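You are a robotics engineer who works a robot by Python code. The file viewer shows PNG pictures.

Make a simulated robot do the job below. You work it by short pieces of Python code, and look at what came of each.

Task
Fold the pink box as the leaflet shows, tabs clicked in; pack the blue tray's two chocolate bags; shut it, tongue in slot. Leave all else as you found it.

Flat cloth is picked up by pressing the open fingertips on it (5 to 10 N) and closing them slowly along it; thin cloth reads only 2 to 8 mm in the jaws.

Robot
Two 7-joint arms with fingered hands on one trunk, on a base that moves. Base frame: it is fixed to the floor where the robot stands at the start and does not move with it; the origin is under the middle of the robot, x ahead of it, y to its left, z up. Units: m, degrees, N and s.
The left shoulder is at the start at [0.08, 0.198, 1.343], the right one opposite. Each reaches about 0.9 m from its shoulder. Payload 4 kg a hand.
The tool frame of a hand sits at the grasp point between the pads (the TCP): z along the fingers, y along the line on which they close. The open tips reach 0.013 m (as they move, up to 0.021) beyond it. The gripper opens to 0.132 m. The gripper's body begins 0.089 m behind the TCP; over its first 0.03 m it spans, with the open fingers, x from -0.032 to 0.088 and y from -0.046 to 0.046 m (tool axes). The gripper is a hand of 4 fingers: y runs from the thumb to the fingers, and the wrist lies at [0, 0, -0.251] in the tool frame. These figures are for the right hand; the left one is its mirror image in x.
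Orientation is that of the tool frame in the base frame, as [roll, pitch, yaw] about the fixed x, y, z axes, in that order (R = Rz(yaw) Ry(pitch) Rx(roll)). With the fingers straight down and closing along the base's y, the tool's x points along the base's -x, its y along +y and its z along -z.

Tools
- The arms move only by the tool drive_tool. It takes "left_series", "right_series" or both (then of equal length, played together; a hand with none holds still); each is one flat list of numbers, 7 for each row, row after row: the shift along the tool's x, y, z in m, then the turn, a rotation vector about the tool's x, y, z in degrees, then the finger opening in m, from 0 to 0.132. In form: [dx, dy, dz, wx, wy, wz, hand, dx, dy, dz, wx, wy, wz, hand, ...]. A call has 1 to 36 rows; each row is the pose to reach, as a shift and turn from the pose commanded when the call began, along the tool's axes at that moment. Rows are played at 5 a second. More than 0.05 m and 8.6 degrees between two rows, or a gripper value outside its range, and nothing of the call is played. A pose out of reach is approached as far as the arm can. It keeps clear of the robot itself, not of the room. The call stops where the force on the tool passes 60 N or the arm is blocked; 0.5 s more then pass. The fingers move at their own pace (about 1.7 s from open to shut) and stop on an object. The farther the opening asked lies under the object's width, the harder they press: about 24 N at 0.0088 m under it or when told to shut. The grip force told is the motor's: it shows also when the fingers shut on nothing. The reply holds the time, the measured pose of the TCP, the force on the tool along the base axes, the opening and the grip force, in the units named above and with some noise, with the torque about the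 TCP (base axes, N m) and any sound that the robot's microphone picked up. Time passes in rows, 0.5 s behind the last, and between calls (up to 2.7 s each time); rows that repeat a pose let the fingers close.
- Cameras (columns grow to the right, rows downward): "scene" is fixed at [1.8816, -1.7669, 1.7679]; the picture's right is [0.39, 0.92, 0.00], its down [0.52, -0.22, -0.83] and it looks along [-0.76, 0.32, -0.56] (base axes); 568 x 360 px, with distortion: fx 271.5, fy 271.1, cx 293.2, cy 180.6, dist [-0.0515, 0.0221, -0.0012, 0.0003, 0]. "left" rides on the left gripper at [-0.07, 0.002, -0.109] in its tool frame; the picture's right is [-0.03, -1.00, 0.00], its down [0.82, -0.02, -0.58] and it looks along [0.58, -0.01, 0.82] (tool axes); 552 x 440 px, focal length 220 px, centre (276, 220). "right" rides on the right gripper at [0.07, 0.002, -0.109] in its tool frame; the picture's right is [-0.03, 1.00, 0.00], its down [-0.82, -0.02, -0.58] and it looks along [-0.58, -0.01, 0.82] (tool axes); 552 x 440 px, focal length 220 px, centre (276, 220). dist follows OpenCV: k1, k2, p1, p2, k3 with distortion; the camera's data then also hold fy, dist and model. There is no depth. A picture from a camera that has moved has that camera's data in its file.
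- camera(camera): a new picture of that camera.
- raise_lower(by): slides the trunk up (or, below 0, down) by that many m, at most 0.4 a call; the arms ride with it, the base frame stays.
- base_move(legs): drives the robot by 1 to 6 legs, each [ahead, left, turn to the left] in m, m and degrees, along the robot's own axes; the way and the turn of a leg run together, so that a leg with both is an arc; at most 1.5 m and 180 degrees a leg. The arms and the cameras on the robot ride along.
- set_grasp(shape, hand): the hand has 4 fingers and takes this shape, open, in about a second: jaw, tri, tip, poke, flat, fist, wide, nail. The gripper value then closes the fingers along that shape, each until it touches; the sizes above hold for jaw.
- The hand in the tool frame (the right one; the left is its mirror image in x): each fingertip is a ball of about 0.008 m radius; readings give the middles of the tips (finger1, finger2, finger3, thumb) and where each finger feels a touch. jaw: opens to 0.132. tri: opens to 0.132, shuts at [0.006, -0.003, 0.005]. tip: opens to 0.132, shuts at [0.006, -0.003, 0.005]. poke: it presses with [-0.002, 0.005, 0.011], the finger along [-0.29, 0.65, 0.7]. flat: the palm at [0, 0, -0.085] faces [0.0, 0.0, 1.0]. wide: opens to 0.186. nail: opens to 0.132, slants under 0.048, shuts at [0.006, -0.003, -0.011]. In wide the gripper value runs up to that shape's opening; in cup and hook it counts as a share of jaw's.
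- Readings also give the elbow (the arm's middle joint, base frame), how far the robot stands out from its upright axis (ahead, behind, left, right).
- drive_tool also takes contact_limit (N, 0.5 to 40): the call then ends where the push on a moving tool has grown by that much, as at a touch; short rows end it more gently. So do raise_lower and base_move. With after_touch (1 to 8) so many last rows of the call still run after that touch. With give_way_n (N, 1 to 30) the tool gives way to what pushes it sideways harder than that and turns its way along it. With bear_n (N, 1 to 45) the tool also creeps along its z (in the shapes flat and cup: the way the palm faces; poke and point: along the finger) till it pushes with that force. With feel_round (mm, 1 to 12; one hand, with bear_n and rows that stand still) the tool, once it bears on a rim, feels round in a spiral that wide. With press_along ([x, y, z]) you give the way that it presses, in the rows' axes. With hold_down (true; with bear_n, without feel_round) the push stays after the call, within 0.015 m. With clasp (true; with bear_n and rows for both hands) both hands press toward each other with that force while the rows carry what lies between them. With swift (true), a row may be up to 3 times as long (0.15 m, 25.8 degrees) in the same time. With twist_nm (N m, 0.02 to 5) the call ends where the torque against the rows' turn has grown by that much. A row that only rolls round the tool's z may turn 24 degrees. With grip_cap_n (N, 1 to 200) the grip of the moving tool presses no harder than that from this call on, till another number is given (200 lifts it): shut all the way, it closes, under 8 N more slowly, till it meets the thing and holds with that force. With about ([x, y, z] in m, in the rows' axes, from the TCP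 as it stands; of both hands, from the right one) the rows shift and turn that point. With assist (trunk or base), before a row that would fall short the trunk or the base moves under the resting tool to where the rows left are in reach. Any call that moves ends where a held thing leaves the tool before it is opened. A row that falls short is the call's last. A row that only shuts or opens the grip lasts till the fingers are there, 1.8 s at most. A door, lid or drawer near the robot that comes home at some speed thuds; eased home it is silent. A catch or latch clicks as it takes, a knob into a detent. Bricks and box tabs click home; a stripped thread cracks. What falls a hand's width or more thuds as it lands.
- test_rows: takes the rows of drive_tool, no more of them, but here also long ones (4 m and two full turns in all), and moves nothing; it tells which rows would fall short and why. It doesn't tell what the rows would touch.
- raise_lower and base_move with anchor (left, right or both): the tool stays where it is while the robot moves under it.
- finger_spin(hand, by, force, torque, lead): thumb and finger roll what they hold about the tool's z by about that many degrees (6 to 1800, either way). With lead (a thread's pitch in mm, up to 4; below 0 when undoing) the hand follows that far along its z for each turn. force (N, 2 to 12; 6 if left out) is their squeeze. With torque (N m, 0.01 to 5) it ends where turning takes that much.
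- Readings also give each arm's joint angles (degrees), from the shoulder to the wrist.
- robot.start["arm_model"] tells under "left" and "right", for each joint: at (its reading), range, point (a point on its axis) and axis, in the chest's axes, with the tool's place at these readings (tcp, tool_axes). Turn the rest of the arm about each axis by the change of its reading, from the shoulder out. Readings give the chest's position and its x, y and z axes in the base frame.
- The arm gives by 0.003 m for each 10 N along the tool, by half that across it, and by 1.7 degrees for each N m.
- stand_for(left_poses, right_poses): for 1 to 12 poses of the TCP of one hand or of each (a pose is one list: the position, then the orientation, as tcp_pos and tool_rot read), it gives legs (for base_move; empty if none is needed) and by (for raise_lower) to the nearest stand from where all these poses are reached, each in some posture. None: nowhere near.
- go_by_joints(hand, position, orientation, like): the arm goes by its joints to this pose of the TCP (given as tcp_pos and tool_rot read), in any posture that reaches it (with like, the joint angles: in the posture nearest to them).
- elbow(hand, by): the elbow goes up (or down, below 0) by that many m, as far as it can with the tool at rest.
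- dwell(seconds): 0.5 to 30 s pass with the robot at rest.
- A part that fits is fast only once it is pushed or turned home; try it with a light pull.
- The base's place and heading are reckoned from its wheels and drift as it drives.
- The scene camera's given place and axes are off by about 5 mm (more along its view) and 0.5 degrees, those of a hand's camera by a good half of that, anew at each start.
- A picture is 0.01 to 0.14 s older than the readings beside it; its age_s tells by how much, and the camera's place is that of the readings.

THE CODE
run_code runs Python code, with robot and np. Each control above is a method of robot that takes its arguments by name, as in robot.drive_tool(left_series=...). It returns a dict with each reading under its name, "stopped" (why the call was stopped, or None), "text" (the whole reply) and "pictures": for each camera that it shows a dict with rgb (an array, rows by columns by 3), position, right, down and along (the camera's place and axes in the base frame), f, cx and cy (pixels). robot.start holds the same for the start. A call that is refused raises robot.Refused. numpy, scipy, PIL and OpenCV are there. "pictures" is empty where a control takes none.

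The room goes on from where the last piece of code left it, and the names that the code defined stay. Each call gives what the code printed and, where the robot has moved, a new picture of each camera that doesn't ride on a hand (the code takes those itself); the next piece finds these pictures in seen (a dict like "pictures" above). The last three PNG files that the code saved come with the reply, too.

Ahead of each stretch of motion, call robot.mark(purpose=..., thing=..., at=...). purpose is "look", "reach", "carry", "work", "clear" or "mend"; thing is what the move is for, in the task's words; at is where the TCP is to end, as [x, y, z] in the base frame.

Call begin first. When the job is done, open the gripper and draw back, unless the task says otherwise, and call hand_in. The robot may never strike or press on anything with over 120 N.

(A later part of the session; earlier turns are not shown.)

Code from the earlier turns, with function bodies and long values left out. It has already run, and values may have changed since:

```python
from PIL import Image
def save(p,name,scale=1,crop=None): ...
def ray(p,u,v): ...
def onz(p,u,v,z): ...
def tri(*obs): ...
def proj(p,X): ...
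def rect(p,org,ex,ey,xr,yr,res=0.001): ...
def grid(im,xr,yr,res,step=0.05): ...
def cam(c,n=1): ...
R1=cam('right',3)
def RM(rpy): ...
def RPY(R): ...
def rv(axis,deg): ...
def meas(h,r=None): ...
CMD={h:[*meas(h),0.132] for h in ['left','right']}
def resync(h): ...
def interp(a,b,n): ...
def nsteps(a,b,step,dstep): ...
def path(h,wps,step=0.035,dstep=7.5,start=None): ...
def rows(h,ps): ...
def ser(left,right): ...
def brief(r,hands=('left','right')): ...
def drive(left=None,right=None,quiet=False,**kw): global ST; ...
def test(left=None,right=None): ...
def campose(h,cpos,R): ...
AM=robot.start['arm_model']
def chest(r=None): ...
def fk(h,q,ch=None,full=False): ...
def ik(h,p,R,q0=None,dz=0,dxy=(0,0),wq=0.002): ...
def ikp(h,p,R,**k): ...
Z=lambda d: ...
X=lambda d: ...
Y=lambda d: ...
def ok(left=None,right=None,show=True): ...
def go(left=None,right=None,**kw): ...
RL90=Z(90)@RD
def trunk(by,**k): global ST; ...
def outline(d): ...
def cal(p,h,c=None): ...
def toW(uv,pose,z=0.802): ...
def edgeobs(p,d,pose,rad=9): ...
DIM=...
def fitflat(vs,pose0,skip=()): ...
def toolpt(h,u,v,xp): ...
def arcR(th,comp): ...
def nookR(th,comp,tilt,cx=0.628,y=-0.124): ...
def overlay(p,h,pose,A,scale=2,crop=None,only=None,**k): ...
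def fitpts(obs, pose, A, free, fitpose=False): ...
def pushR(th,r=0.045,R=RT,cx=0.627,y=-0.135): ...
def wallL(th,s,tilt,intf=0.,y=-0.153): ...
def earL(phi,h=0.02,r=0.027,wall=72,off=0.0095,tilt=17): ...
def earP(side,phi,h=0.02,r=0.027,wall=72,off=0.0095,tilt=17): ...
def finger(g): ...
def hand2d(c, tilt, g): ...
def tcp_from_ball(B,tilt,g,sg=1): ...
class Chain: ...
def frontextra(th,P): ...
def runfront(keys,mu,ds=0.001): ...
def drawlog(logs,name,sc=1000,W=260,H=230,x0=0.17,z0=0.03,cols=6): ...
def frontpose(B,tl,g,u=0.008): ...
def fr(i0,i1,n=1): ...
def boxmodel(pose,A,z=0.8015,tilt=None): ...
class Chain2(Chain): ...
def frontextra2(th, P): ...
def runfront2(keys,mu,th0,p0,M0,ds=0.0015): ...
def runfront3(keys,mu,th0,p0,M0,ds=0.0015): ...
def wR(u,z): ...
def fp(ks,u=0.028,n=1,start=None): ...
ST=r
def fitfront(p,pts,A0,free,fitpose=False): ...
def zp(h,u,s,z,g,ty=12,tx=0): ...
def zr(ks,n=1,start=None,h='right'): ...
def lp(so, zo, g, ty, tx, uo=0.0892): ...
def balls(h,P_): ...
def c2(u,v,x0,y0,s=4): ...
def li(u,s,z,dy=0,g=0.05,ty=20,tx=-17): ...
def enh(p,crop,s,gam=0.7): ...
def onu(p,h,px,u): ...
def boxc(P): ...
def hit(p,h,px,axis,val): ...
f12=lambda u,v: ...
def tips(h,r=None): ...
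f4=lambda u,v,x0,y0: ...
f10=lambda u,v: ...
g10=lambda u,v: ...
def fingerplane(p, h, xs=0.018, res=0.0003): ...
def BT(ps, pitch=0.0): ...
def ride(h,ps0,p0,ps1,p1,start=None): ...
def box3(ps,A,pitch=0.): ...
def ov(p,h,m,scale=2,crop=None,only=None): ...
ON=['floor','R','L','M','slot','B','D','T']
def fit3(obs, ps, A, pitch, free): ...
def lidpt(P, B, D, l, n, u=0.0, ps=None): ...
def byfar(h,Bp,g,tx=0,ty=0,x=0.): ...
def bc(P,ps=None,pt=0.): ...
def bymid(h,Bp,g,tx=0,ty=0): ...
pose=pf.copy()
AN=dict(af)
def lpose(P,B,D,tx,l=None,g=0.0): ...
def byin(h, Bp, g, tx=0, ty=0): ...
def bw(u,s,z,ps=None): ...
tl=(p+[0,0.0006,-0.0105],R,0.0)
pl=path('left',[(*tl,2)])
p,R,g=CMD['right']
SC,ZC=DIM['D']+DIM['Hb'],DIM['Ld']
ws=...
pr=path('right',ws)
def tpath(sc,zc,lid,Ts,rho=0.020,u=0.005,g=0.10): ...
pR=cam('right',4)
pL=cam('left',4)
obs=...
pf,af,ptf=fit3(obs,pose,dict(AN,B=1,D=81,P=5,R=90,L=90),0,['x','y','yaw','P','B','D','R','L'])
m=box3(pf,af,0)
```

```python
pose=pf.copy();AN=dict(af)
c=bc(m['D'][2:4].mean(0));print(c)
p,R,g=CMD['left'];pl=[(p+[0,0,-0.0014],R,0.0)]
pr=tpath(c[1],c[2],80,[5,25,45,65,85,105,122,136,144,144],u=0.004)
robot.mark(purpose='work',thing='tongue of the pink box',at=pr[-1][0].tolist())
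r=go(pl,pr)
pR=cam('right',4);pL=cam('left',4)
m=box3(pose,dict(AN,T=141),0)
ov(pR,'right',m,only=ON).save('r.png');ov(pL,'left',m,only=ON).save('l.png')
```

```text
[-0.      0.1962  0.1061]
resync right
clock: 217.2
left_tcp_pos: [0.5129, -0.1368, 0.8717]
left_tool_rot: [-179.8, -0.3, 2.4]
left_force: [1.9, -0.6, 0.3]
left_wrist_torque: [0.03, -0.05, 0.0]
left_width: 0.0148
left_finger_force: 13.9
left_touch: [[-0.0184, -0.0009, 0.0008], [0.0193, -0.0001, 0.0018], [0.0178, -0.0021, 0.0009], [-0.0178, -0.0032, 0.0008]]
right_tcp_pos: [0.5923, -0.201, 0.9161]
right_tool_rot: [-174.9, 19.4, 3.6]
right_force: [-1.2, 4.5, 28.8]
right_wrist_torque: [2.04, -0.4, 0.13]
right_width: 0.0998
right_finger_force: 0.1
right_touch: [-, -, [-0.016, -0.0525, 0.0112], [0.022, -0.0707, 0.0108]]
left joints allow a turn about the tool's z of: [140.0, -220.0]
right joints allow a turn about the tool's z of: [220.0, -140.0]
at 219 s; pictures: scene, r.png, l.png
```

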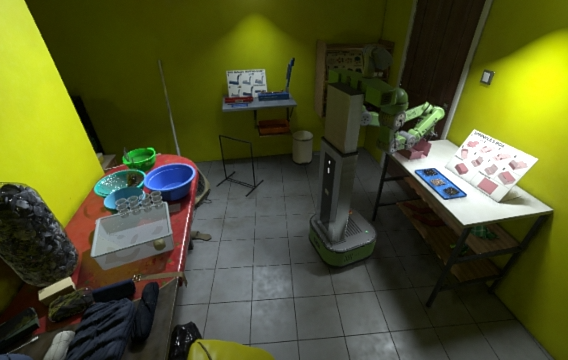

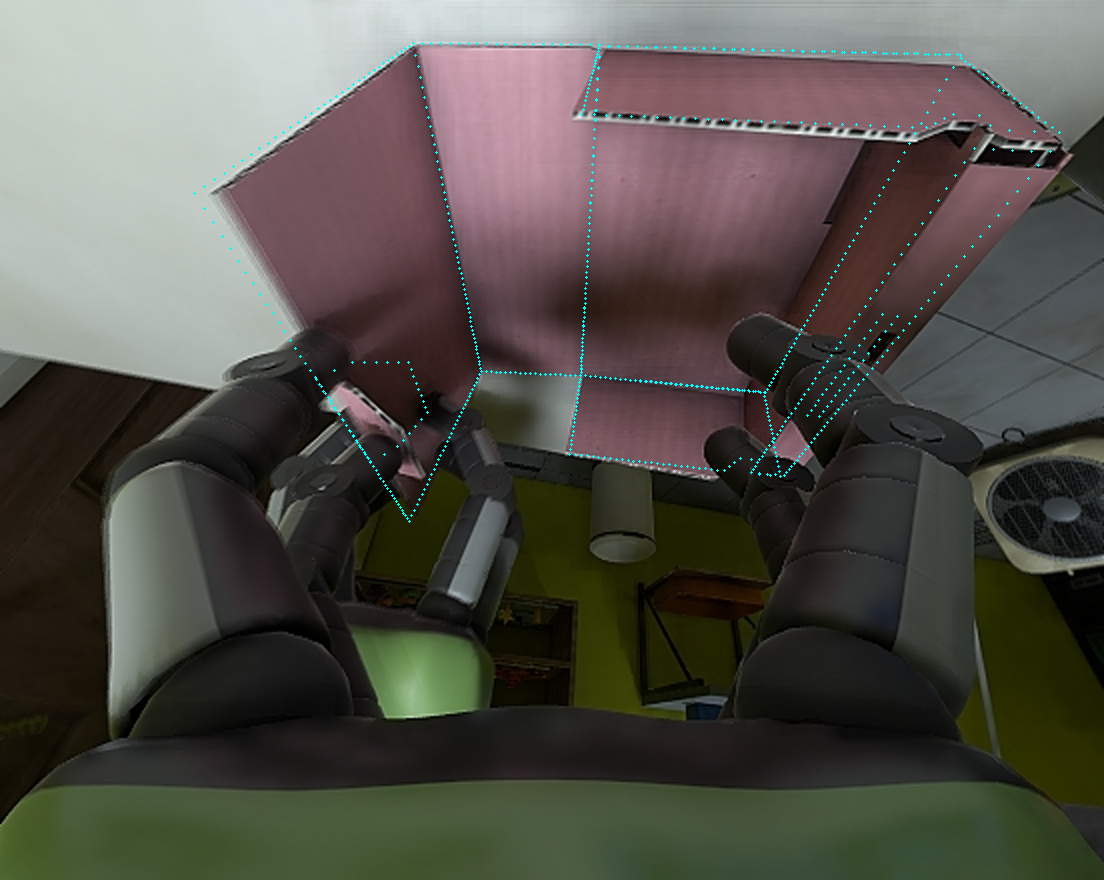

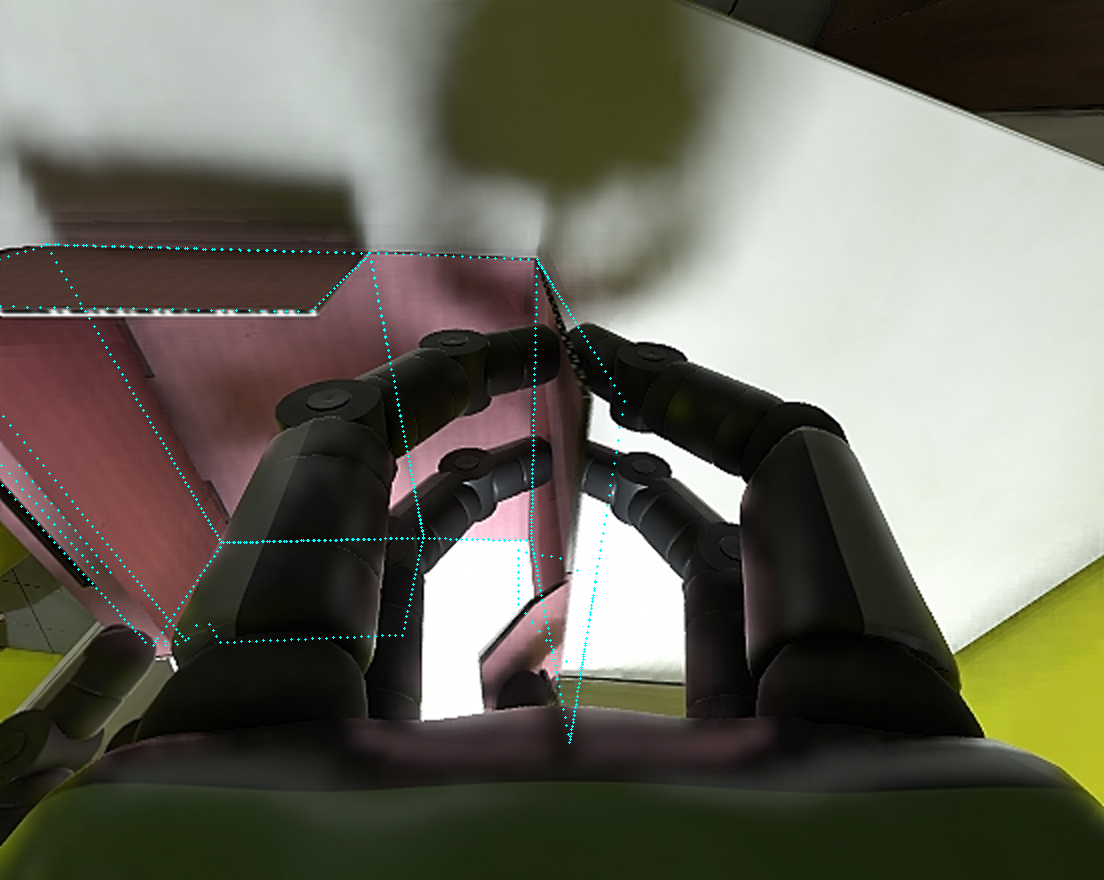

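```python
CMD['right']=[pr[-1][0].copy(),pr[-1][1].copy(),0.10]
t=byin('right',bw(0.004,c[1]-0.011,c[2]+0.0265),0.10,0,20)
pr2=path('right',[(*byin('right',bw(0.004,c[1]-0.015,c[2]+0.012),0.10,0,20),1),(*t,1)])
robot.mark(purpose='mend',thing='tongue of the pink box',at=t[0].tolist())
r=go(right=pr2)
print(meas('right')[0]-t[0],r['right_fingertips'])
pR=cam('right',4);pL=cam('left',4)
m=box3(pose,dict(AN,T=50),0)
ov(pR,'right',m,only=ON).save('r.png');ov(pL,'left',m,only=ON).save('l.png')
```

```text
clock: 219.7
left_tcp_pos: [0.5119, -0.1372, 0.873]
left_tool_rot: [-179.8, -0.2, 2.4]
left_force: [-0.2, 0.2, 1.0]
left_wrist_torque: [-0.04, -0.02, -0.01]
left_width: 0.015
left_finger_force: 14.3
left_touch: [[-0.0178, -0.0013, 0.0013], [0.019, -0.0006, 0.0014], [0.0184, -0.0021, 0.0002], [-0.0174, -0.003, 0.0012]]
right_tcp_pos: [0.5933, -0.1963, 0.9342]
right_tool_rot: [-179.7, 20.0, 1.7]
right_force: [-0.4, 0.1, -0.3]
right_wrist_torque: [0.02, 0.0, -0.02]
right_width: 0.0948
right_finger_force: 0.0
right joints allow a turn about the tool's z of: [220.0, -140.0]
[ 0.0019 -0.0003  0.0021] [[0.0178, 0.058, 0.0047], [-0.0182, 0.0587, 0.0046], [-0.0179, -0.0582, 0.0048], [0.0188, -0.0539, 0.006]]
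at 220 s; pictures: scene, r.png, l.png
```

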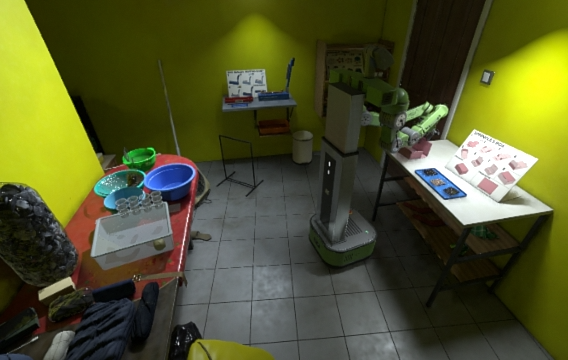

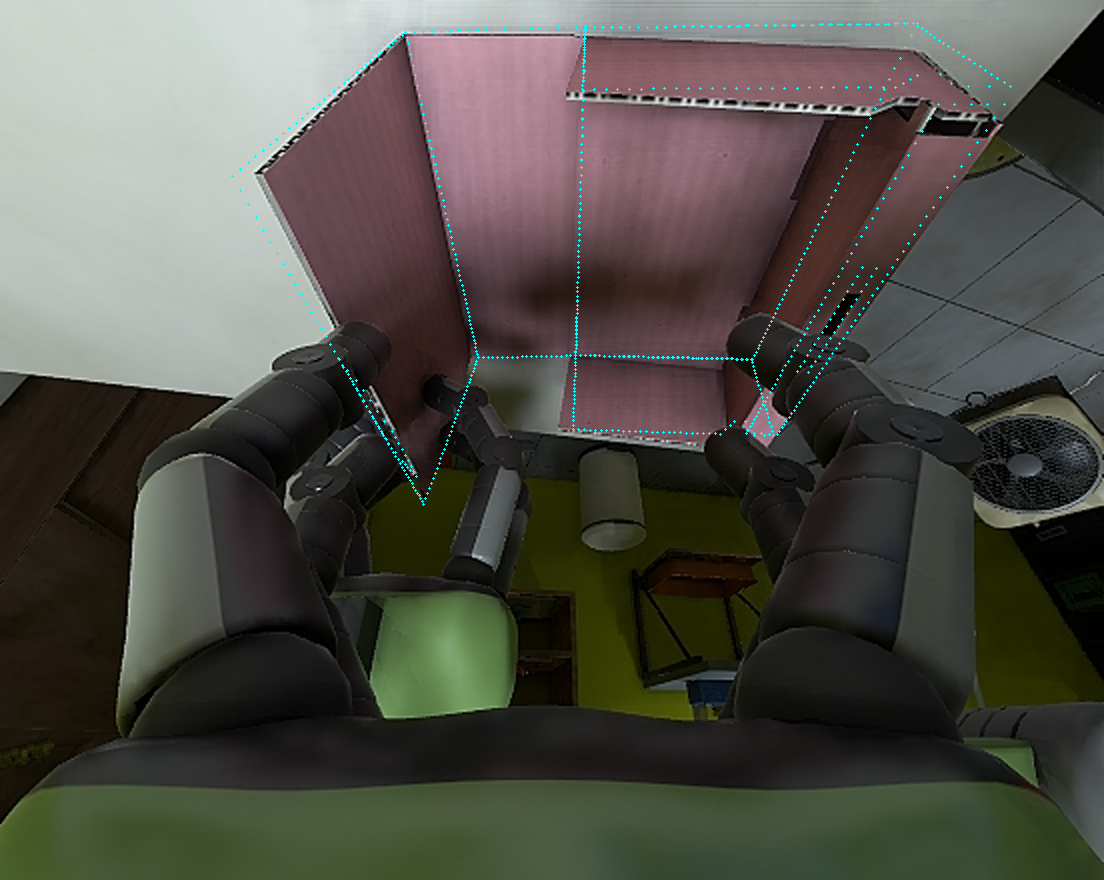

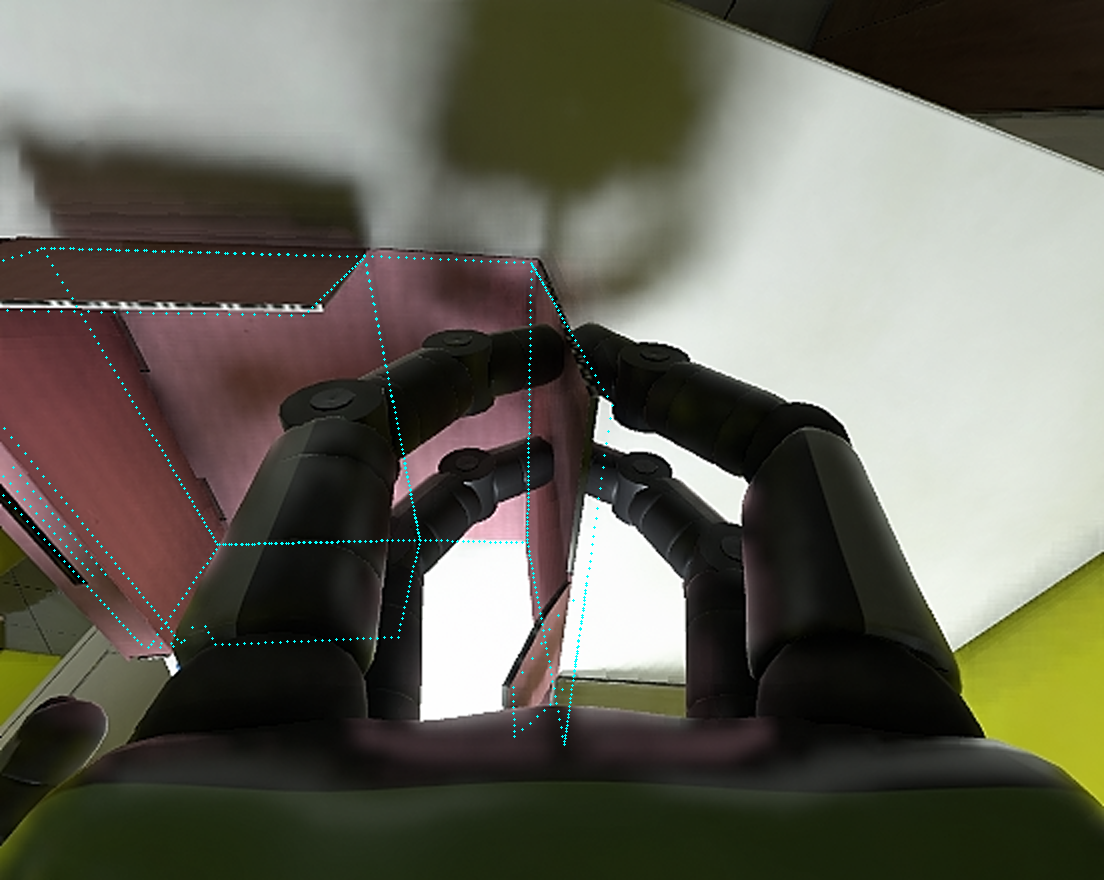

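```python
obs=[(pL,'left',n,i,u,v) for n,i,u,v in [('B',0,366,252),('D',0,537,261),('D',3,594,398),('T',0,569,583),('L',1,321,309),('T',4,505,685)]]
obs+=[(pR,'right',n,i,u,v) for n,i,u,v in [('D',1,407,33),('D',2,258,174),('B',1,580,37),('R',1,566,97),('L',1,560,432),('R',2,875,112)]]
pf,af,ptf=fit3(obs,pose,dict(AN,T=55),0,['x','y','yaw','P','B','D','T'])
pose=pf.copy();AN=dict(af);m=box3(pose,AN,0)
c=bc(m['D'][2:4].mean(0));print(c)
resync('right')
print(bc(meas('right')[0]+meas('right')[1]@np.array(ST['right_fingertips'][2]))-c)
LID=AN['B']+AN['D']
pr=tpath(c[1],c[2],LID,[68,88,108,126,138,144,144],rho=0.0225,u=0.004)
for w in pr: print(np.round(bc(w[0]+w[1]@[-0.018,-0.058,0.005])-c,4),np.round(bc(w[0]+w[1]@[0.018,-0.058,0.005])-c,4),np.round(bc(w[0]+w[1]@[0.018,0.058,0.005]),4))
print(np.round([bc(x) for x in m['R']],4))
```

```text
[ 0.5681 -0.2659  0.0159] pitch 0.0 {'P': 7.3, 'B': -1.4, 'D': 84.4, 'T': 42.1} res [[1.6, -0.8], [0.0, -1.1], [0.5, -0.3], [1.2, -1.9], [2.6, -0.1], [-0.7, 0.9], [-0.3, 0.8], [0.9, 1.7], [1.9, -1.7], [0.2, -0.0], [0.8, -0.7], [1.8, -2.0]]
[-0.      0.1906  0.1051]
[ 0.0071 -0.0067  0.03  ]
[ 0.004  -0.0157  0.0181] [ 0.0378 -0.0157  0.0058] [0.0378 0.0589 0.1109]
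[ 0.004  -0.0209  0.0121] [ 0.0378 -0.0209 -0.0002] [0.0378 0.0537 0.1049]
[ 0.004  -0.0238  0.0045] [ 0.0378 -0.0238 -0.0078] [0.0378 0.0508 0.0973]
[ 0.004 -0.024 -0.003] [ 0.0378 -0.024  -0.0153] [0.0378 0.0506 0.0898]
[ 0.004  -0.0229 -0.008 ] [ 0.0378 -0.0229 -0.0203] [0.0378 0.0517 0.0848]
[ 0.004  -0.0219 -0.0103] [ 0.0378 -0.0219 -0.0226] [0.0378 0.0527 0.0825]
[ 0.004  -0.0219 -0.0103] [ 0.0378 -0.0219 -0.0226] [0.0378 0.0527 0.0825]
[[0.0797 0.1135 0.    ]
 [0.0803 0.1212 0.0605]
 [0.0803 0.0387 0.0711]
 [0.0802 0.028  0.0628]
 [0.0802 0.0221 0.0636]
 [0.0802 0.0229 0.0701]
 [0.0803 0.0203 0.0734]
 [0.0803 0.0096 0.0748]
 [0.0798 0.0019 0.0143]]
at 220 s; pictures: none, as the robot has not moved
```

```python
pr=tpath(c[1],c[2]+0.001,LID,[55,72,90,108,126,138,144,144],rho=0.022,u=0.004)
robot.mark(purpose='work',thing='tongue of the pink box',at=pr[-1][0].tolist())
r=go(right=pr)
print(meas('right')[0]-pr[-1][0],r['right_fingertips'])
pR=cam('right',4);pL=cam('left',4)
m=box3(pose,dict(AN,T=141),0)
ov(pR,'right',m,only=ON).save('r.png');ov(pL,'left',m,only=ON).save('l.png')
```

```text
clock: 221.8
left_tcp_pos: [0.512, -0.1369, 0.8727]
left_tool_rot: [-179.8, -0.2, 2.4]
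left_force: [0.0, 1.2, 1.5]
left_wrist_torque: [0.01, -0.03, -0.04]
left_width: 0.015
left_finger_force: 14.1
left_touch: [[-0.0184, 0.0001, 0.0013], [0.0196, 0.0002, 0.0018], [0.0182, -0.0021, 0.0005], [-0.0183, -0.0036, 0.0013]]
right_tcp_pos: [0.5877, -0.2099, 0.8947]
right_tool_rot: [179.8, 20.1, 1.1]
right_force: [-0.7, -0.4, 0.3]
right_wrist_torque: [0.01, 0.0, 0.02]
right_width: 0.0989
right_finger_force: 0.1
right_touch: [-, -, [-0.0138, -0.0613, 0.0116], -]
right joints allow a turn about the tool's z of: [220.0, -140.0]
[-0.0022  0.0013 -0.001 ] [[0.0178, 0.058, 0.0047], [-0.0182, 0.0587, 0.0046], [-0.0185, -0.0564, 0.0047], [0.0182, -0.0571, 0.0057]]
at 222 s; pictures: scene, r.png, l.png
```

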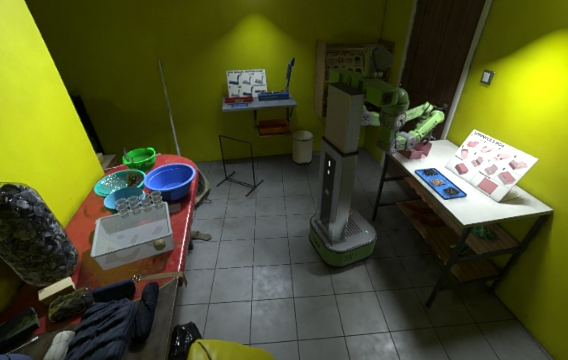

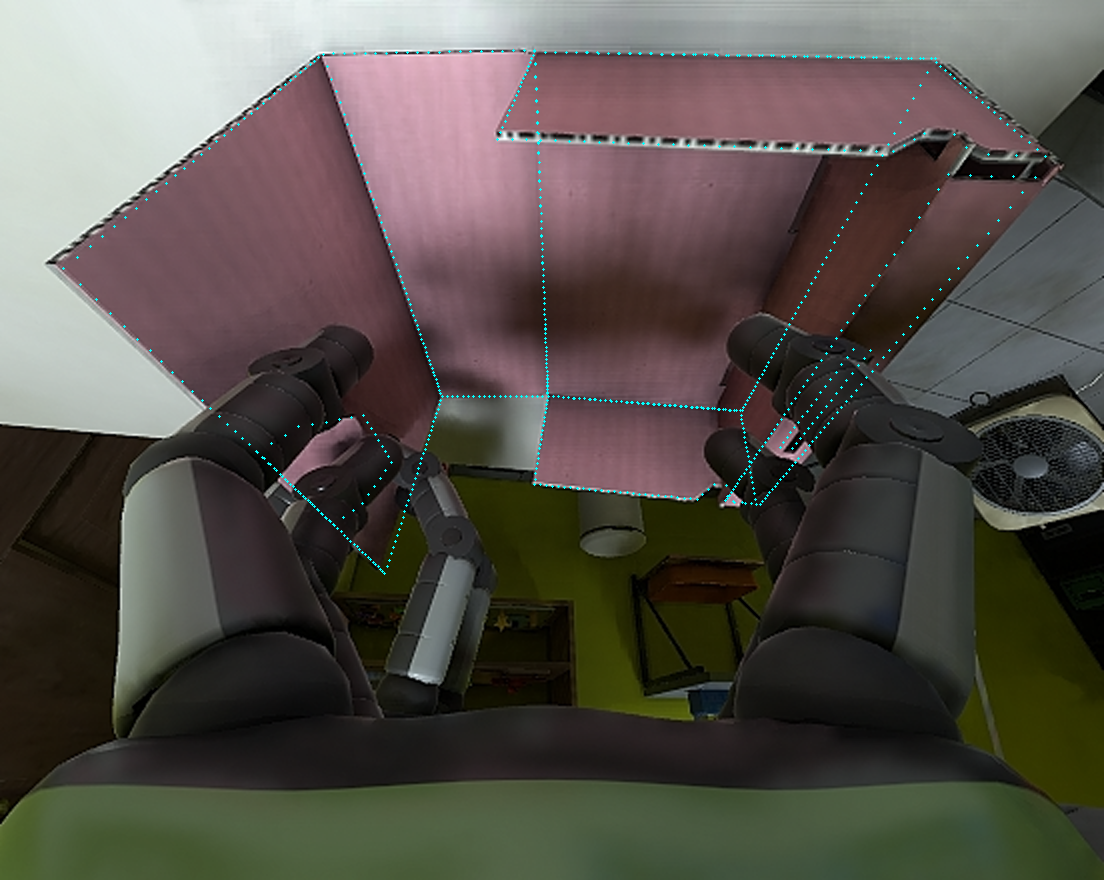

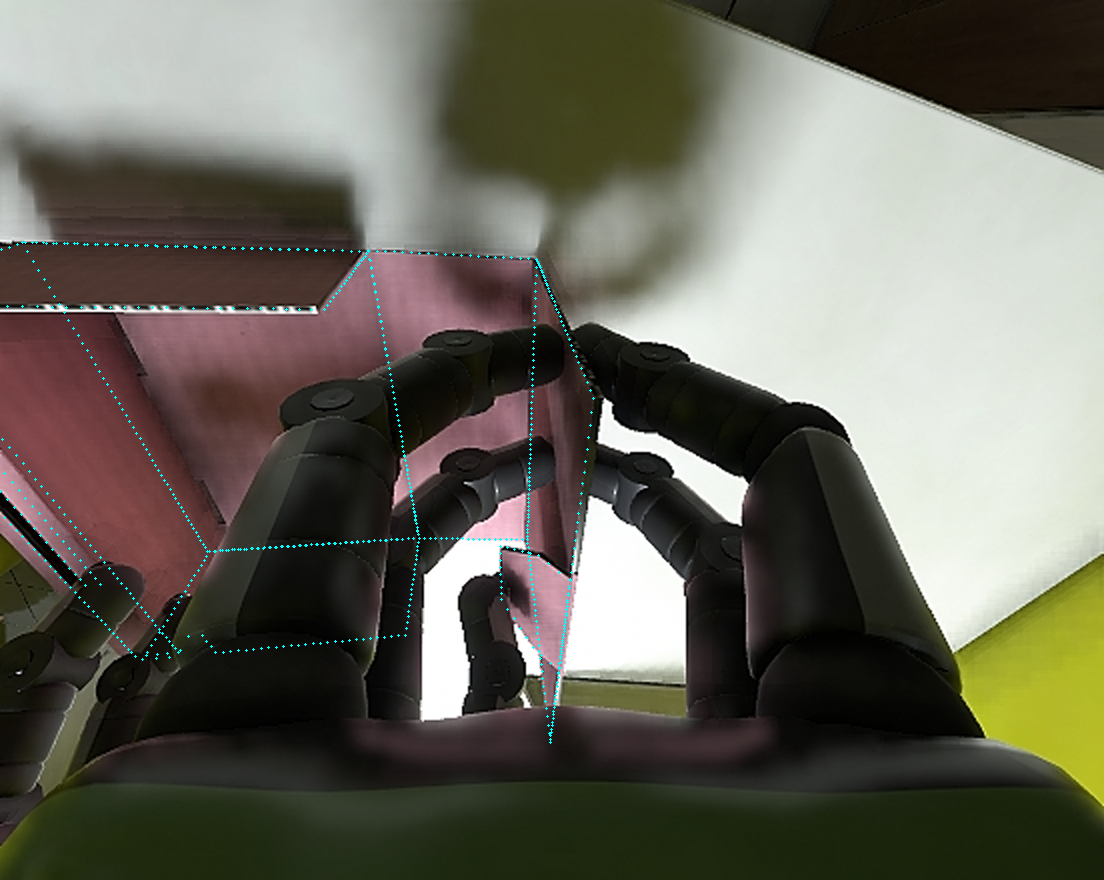

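```python
p,R,g=CMD['right']
hb=np.array([0.828,-0.305,0.885]);Rb1=Z(-7)@RL90
pr=path('right',[(p+[0.002,-0.003,0.022],R,0.10,1),(p+[0.012,-0.006,0.05],R,0.10,1),(p+[0.05,-0.02,0.062],interp((p,R,0),(p,Rb1,0),6)[0][1],0.10,1),(hb+[-0.04,0.012,0.04],interp((p,R,0),(p,Rb1,0),6)[4][1],0.11,4),(hb,Rb1,0.11,2)],step=0.045)
robot.mark(purpose='reach',thing='first chocolate bag',at=hb.tolist())
r=go(right=pr)
pB1=cam('right',4);pL=cam('left',4)
obs=[(pL,'left',n,i,u,v) for n,i,u,v in [('B',0,366,252)]]
m=box3(pose,dict(AN,T=72),0)
save(pB1,'r.png',2);ov(pL,'left',m,only=ON).save('l.png')
```

```text
right hand would fall short: row 5, 6, 7, 8 (row 5: joint 3, 6 at its end (1 is at the shoulder); short by 0.017 m and 1.0 degrees; another posture of the arm reaches the last pose; with assist the robot looks for a place from which the rows are in reach)
right fingertips at the last pose, as now bent (base frame): [[0.838, -0.365, 0.879], [0.802, -0.361, 0.879], [0.816, -0.246, 0.879], [0.852, -0.251, 0.878]]
Traceback (most recent call last):
  File "code127", line 5, in <module>
    r=go(right=pr)
  File "code11", line 8, in go
    if not ok(left,right): raise RuntimeError('not reachable')
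                           ^^^^^^^^^^^^^^^^^^^^^^^^^^^^^^^^^^^
RuntimeError: not reachable
at 222 s; pictures: scene
```

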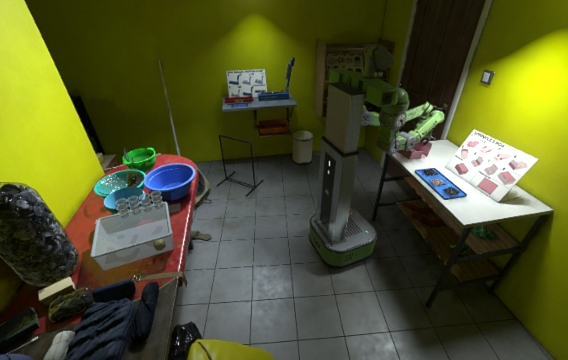

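```python
print(AM['right']['range'],ST['right_joint angles'],ST['left_joint angles'],ST['chest position'])
RDb=Z(-90)@RL90
for dz in (0,0.06,0.13):
    print('dz',dz)
    for nm,p_,R_ in [('hover1',hb,Rb1),('grip1',[0.828,-0.30,0.815],Rb1),('mid',[0.70,-0.28,0.93],Z(-45)@RL90),('boxhi',[0.568,-0.255,0.92],RDb),('boxlo',[0.568,-0.255,0.82],RDb),('hover2',[1.04,-0.345,0.885],Z(5)@RL90),('grip2',[1.04,-0.345,0.815],Z(5)@RL90)]:
        print(nm,end=' ');ikp('right',p_,R_,dz=dz)
```

```text
[[-107.0, 107.0], [-66.0, 124.0], [-26.0, 95.0], [2.0, 147.0], [-164.0, 164.0], [-164.0, 164.0], [-172.0, 172.0]] [-10.9, 4.2, 64.8, 47.0, 144.1, 144.3, -38.7] [-14.9, 32.1, 33.8, 45.6, 122.7, 144.6, -40.3] [0.5685, -0.7528, 1.224]
dz 0
hover1 right [ 0.828 -0.305  0.885] [ 10. -28.  89.  56. 108. 162. -75.] err 0.000 0.0 margin 2 j6
grip1 right [ 0.828 -0.3    0.815] [ 10. -25.  76.  60. 124. 143. -59.] err 0.000 0.0 margin 19 j3
mid right [ 0.7  -0.28  0.93] [ -9. -20.  95.  45. 106. 164. -20.] err 0.006 1.5 margin 0 j3
boxhi right [ 0.568 -0.255  0.92 ] [-25.   0.  84.  31. 115. 154.  50.] err 0.000 0.0 margin 10 j6
boxlo right [ 0.568 -0.255  0.82 ] [-25.  -3.  70.  39. 130. 134.  65.] err 0.000 0.0 margin 25 j3
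hover2 right [ 1.04  -0.345  0.885] [  40.  -12.   84.   43.  116.  153. -109.] err 0.000 0.0 margin 11 j6
grip2 right [ 1.04  -0.345  0.815] [ 40. -13.  73.  47. 128. 137. -97.] err 0.000 0.0 margin 22 j3
dz 0.06
hover1 right [ 0.828 -0.305  0.885] [ 10. -27.  78.  61. 122. 146. -61.] err 0.000 0.0 margin 17 j3
grip1 right [ 0.828 -0.3    0.815] [ 10. -23.  65.  62. 133. 131. -50.] err 0.000 0.0 margin 30 j3
mid right [ 0.7  -0.28  0.93] [ -9. -20.  84.  52. 115. 154. -11.] err 0.000 0.0 margin 10 j6
boxhi right [ 0.568 -0.255  0.92 ] [-25.  -3.  76.  37. 125. 142.  60.] err 0.000 0.0 margin 19 j3
boxlo right [ 0.568 -0.255  0.82 ] [-25.   0.  54.  48. 135. 127.  70.] err 0.000 0.0 margin 29 j5
hover2 right [ 1.04  -0.345  0.885] [ 40. -13.  75.  46. 127. 139. -98.] err 0.000 0.0 margin 20 j3
grip2 right [ 1.04  -0.345  0.815] [ 40. -10.  61.  51. 135. 127. -90.] err 0.000 0.0 margin 29 j5
dz 0.13
hover1 right [ 0.828 -0.305  0.885] [ 10. -24.  65.  63. 132. 131. -50.] err 0.000 0.0 margin 30 j3
grip1 right [ 0.828 -0.3    0.815] [ 10.  -6.  26.  81. 135. 127. -47.] err 0.000 0.0 margin 29 j5
mid right [ 0.7  -0.28  0.93] [ -9. -20.  73.  55. 128. 138.   2.] err 0.000 0.0 margin 22 j3
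boxhi right [ 0.568 -0.255  0.92 ] [-25.  -2.  64.  42. 133. 130.  68.] err 0.000 0.0 margin 31 j5
boxlo right [ 0.568 -0.255  0.82 ] [-25.  17.   9.  73. 137. 123.  73.] err 0.000 0.0 margin 27 j5
hover2 right [ 1.04  -0.345  0.885] [ 40. -10.  61.  51. 135. 127. -90.] err 0.000 0.0 margin 29 j5
grip2 right [ 1.04  -0.345  0.815] [ 40.   9.  14.  78. 136. 125. -89.] err 0.000 0.0 margin 28 j5
at 222 s; pictures: none, as the robot has not moved
```

```python
robot.mark(purpose='clear',thing='tongue of the pink box',at=(meas('right')[0]+[0,0,0.07]).tolist())
r=trunk(0.07,anchor='left')
resync('left');p,R,g=CMD['right']
pr=path('right',[(hb+[-0.05,0.015,0.045],interp((p,R,0),(p,Rb1,0),6)[4][1],0.11,5),(hb,Rb1,0.11,2)],step=0.045)
robot.mark(purpose='reach',thing='first chocolate bag',at=hb.tolist())
r=go(right=pr)
pB1=cam('right',4);pL=cam('left',4)
m=box3(pose,dict(AN,T=72),0)
save(pB1,'r.png',2);ov(pL,'left',m,only=ON).save('l.png')
```

```text
clock: 223.8
left_tcp_pos: [0.5125, -0.1369, 0.8723]
left_tool_rot: [-179.9, -0.2, 2.4]
left_force: [1.3, 0.6, 0.7]
left_wrist_torque: [0.01, -0.01, -0.02]
left_width: 0.015
left_finger_force: 14.2
left_touch: [[-0.018, -0.0014, 0.001], [0.0187, 0.0002, 0.0017], [0.0186, -0.002, -0.0005], [-0.0184, -0.0031, 0.0008]]
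right_tcp_pos: [0.5884, -0.2104, 0.9639]
right_tool_rot: [179.8, 20.1, 1.1]
right_force: [-0.4, -0.7, -0.4]
right_wrist_torque: [-0.02, -0.03, 0.01]
right_width: 0.0999
right_finger_force: 0.0
clock: 225.8
left_tcp_pos: [0.5129, -0.1374, 0.8727]
left_tool_rot: [-179.8, -0.2, 2.4]
left_force: [0.8, -0.3, 1.0]
left_wrist_torque: [-0.05, -0.01, -0.01]
left_width: 0.0147
left_finger_force: 14.2
left_touch: [[-0.0183, -0.0014, 0.001], [0.0188, 0.0004, 0.0022], [0.0176, -0.0019, -0.0006], [-0.0185, -0.0026, 0.0013]]
right_tcp_pos: [0.8278, -0.3072, 0.8857]
right_tool_rot: [179.8, 0.0, -7.0]
right_force: [-0.3, -0.4, -1.1]
right_wrist_torque: [-0.03, -0.01, -0.03]
right_width: 0.1093
right_finger_force: 0.0
right joints allow a turn about the tool's z of: [240.0, -120.0]
at 226 s; pictures: scene, r.png, l.png
```

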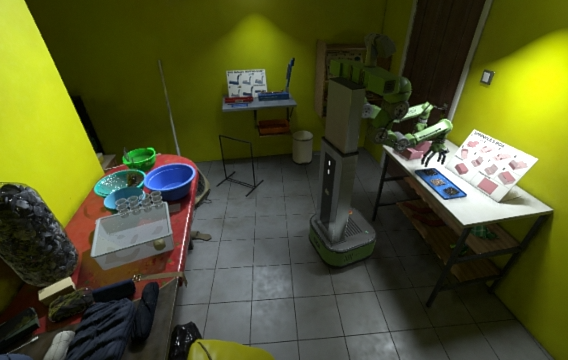

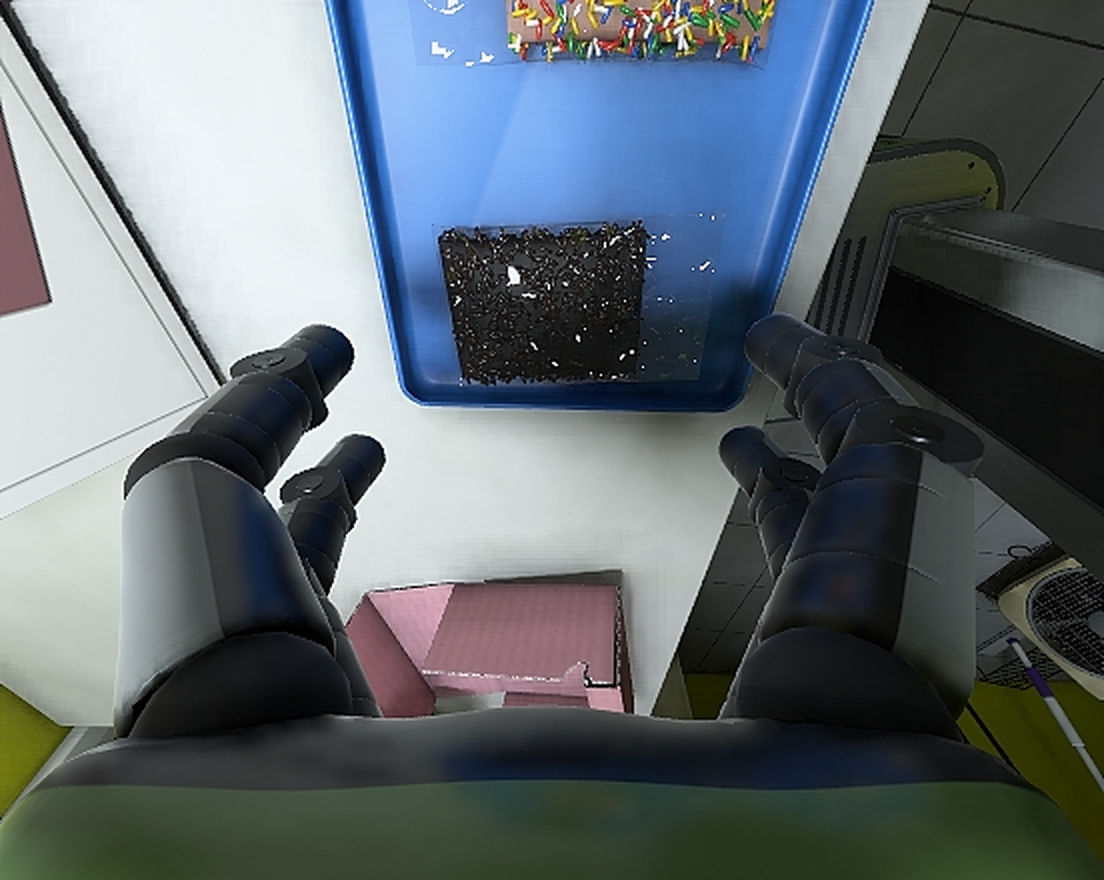

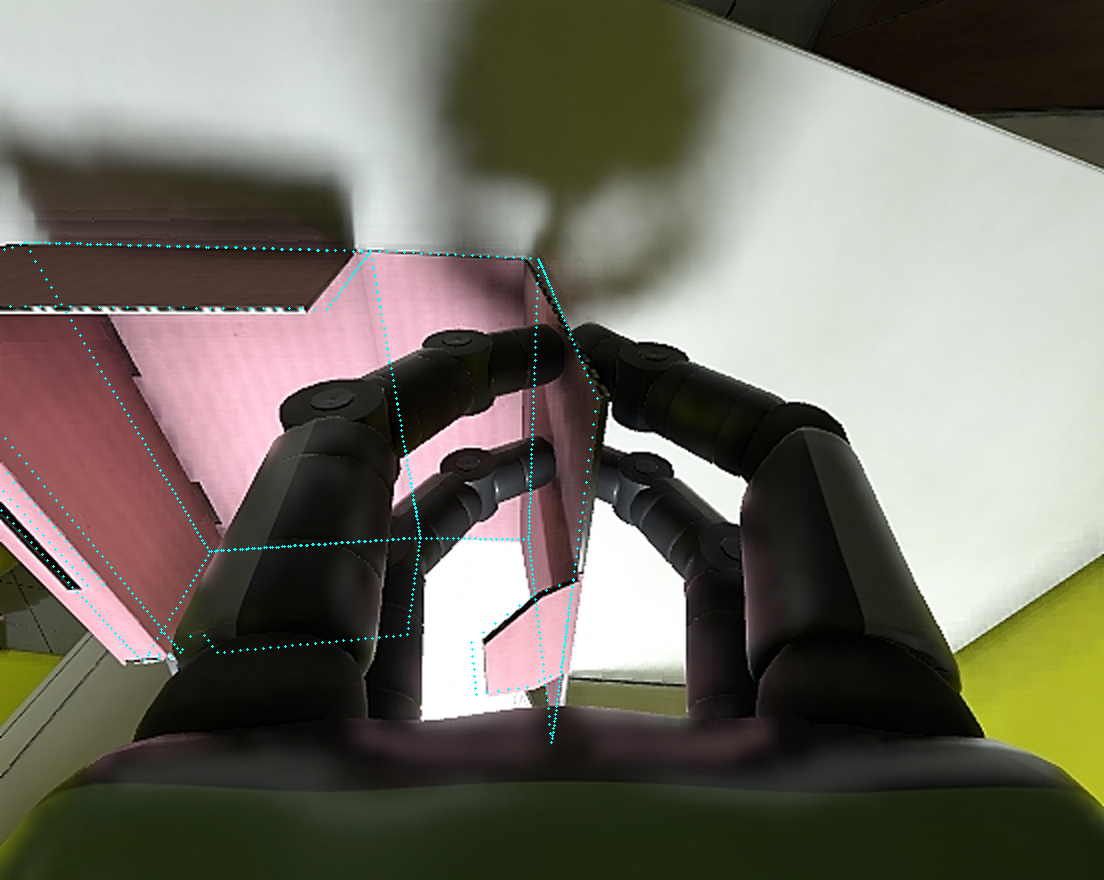

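```python
obs=[(pL,'left',n,i,u,v) for n,i,u,v in [('B',0,355,251),('D',0,527,260),('D',3,607,400),('T',0,579,580),('L',1,307,310),('T',4,484,643)]]
obs+=[(pB1,'right',n,i,u,v) for n,i,u,v in [('D',1,367,594),('B',1,454,584),('R',1,422,672),('floor',1,617,586)]]
pf,af,ptf=fit3(obs,pose,dict(AN,T=72,B=0),0,['x','y','yaw','P','D','T'])
pose=pf.copy();AN=dict(af);m=box3(pose,AN,0)
resync('left');p0,R0=meas('left');pin=p0+R0@[0,-0.0017,0.001]
cD=m['D'][:2].mean(0);rel=Z(-np.degrees(pose[2]))@(pin-cD);LP=np.hypot(rel[1],rel[2]);a0=np.degrees(np.arctan2(rel[2],rel[1]));print(rel,LP,a0)
def larc(D,tx,l=None,g=0.0,c=None):
    Rz=Z(np.degrees(pose[2]));R=Rz@X(tx)@Rz.T@R0;l=l or LP;d=np.radians(D)
    return (cD if c is None else c)+Rz@[rel[0],l*np.cos(d),l*np.sin(d)]-R@[0,-0.0017,0.001],R,g
pl=[(p0,R0,0.0)]*3+[larc(D,tx) for D,tx in [(85,1),(91,4),(98,9),(105,15),(112,21),(118,26),(122,29),(124,30),(124,30),(124,30)]]
robot.mark(purpose='work',thing='lid of the pink box',at=pl[-1][0].tolist())
r=go(left=pl,bear_n=6.5)
print(meas('left')[0]-pl[-1][0])
pL=cam('left',4);pR=cam('right',4)
m=box3(pose,dict(AN,D=124),0)
ov(pL,'left',m,only=ON).save('l.png');ov(pR,'right',m,scale=5,crop=(150,270,350,370),only=ON).save('r.png')
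```

```text
[ 0.569  -0.2708  0.022 ] pitch 0.0 {'P': 7.7, 'D': 78.9, 'T': 75.6} res [[0.4, -0.2], [-1.5, -0.5], [0.3, -0.5], [1.4, 0.7], [0.7, -0.4], [-1.6, 0.6], [0.0, -0.6], [-0.1, -0.6], [0.1, -0.5], [0.2, -1.1]]
[-0.0532  0.0155  0.0707] 0.0723910762937583 77.61323477369346
resync left
clock: 228.6
left_tcp_pos: [0.5134, -0.1922, 0.8571]
left_tool_rot: [-149.7, -0.7, 2.0]
left_force: [0.0, -1.0, 5.7]
left_mean force: [-0.17, -2.02, 5.88]
left_wrist_torque: [0.02, 0.0, 0.07]
left_width: 0.0147
left_finger_force: 14.3
left_touch: [[-0.0175, -0.0004, -0.0001], [0.0193, -0.0004, 0.0], [0.0185, -0.0013, 0.001], [-0.0181, -0.003, 0.002]]
right_tcp_pos: [0.8282, -0.3077, 0.886]
right_tool_rot: [179.9, 0.0, -7.0]
right_force: [-0.2, 0.1, 0.7]
right_mean force: [0.01, 0.41, -0.17]
right_wrist_torque: [0.02, 0.0, 0.01]
right_width: 0.1093
right_finger_force: 0.0
left joints allow a turn about the tool's z of: [170.0, -180.0]
[-0.0007  0.0015 -0.0039]
at 229 s; pictures: scene, l.png, r.png
```

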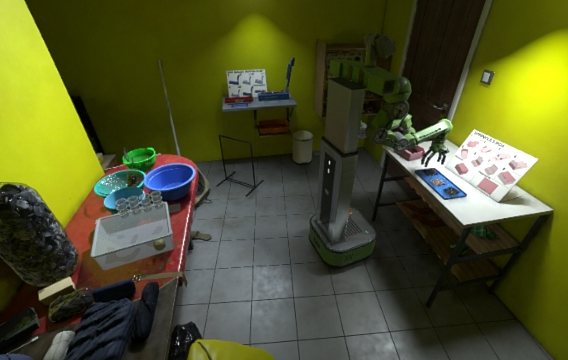

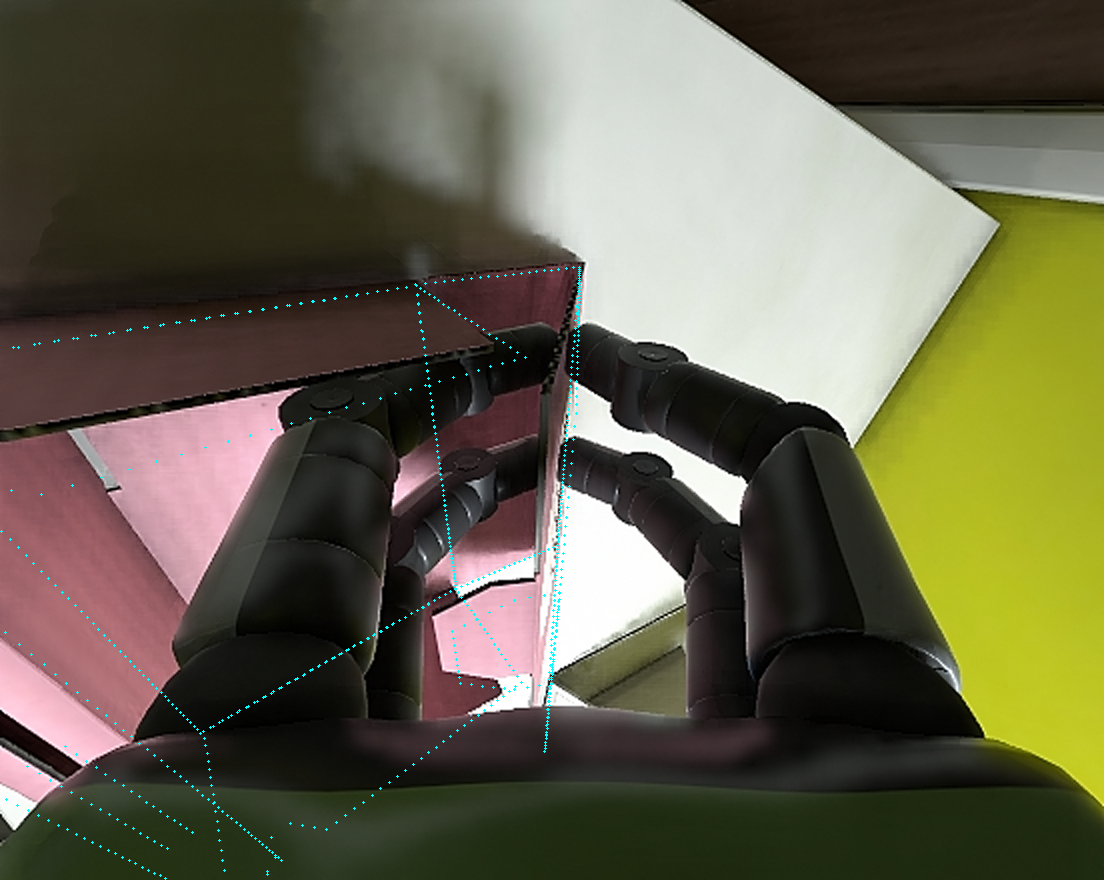

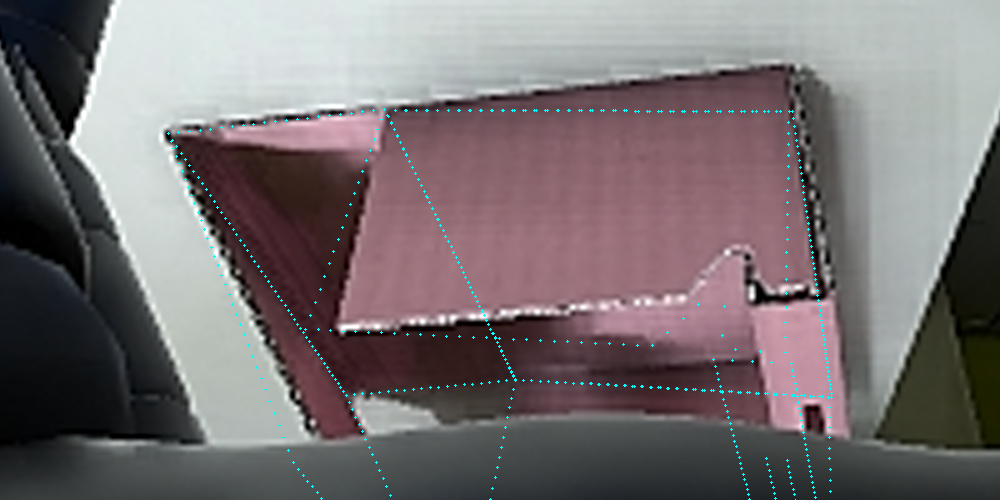

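```python
q1=cal(R1,'right');q2=cal(pB1,'right')
ims=[]
for z in (0.803,0.815):
    row=[rect(q,[0,0,z],[1,0,0],[0,1,0],(0.76,0.92),(-0.39,-0.22),0.0003) for q in (q1,q2)]
    ims.append(np.hstack(row))
im=(255*(np.vstack(ims)/255.)**0.7).astype(np.uint8)
Image.fromarray(im).save('r.png')
enh(pB1,(190,90,390,215),5).save('s.png')
enh(pB1,(190,0,410,50),5,1).save('l.png')
```

```text
at 229 s; pictures: r.png, s.png, l.png
```

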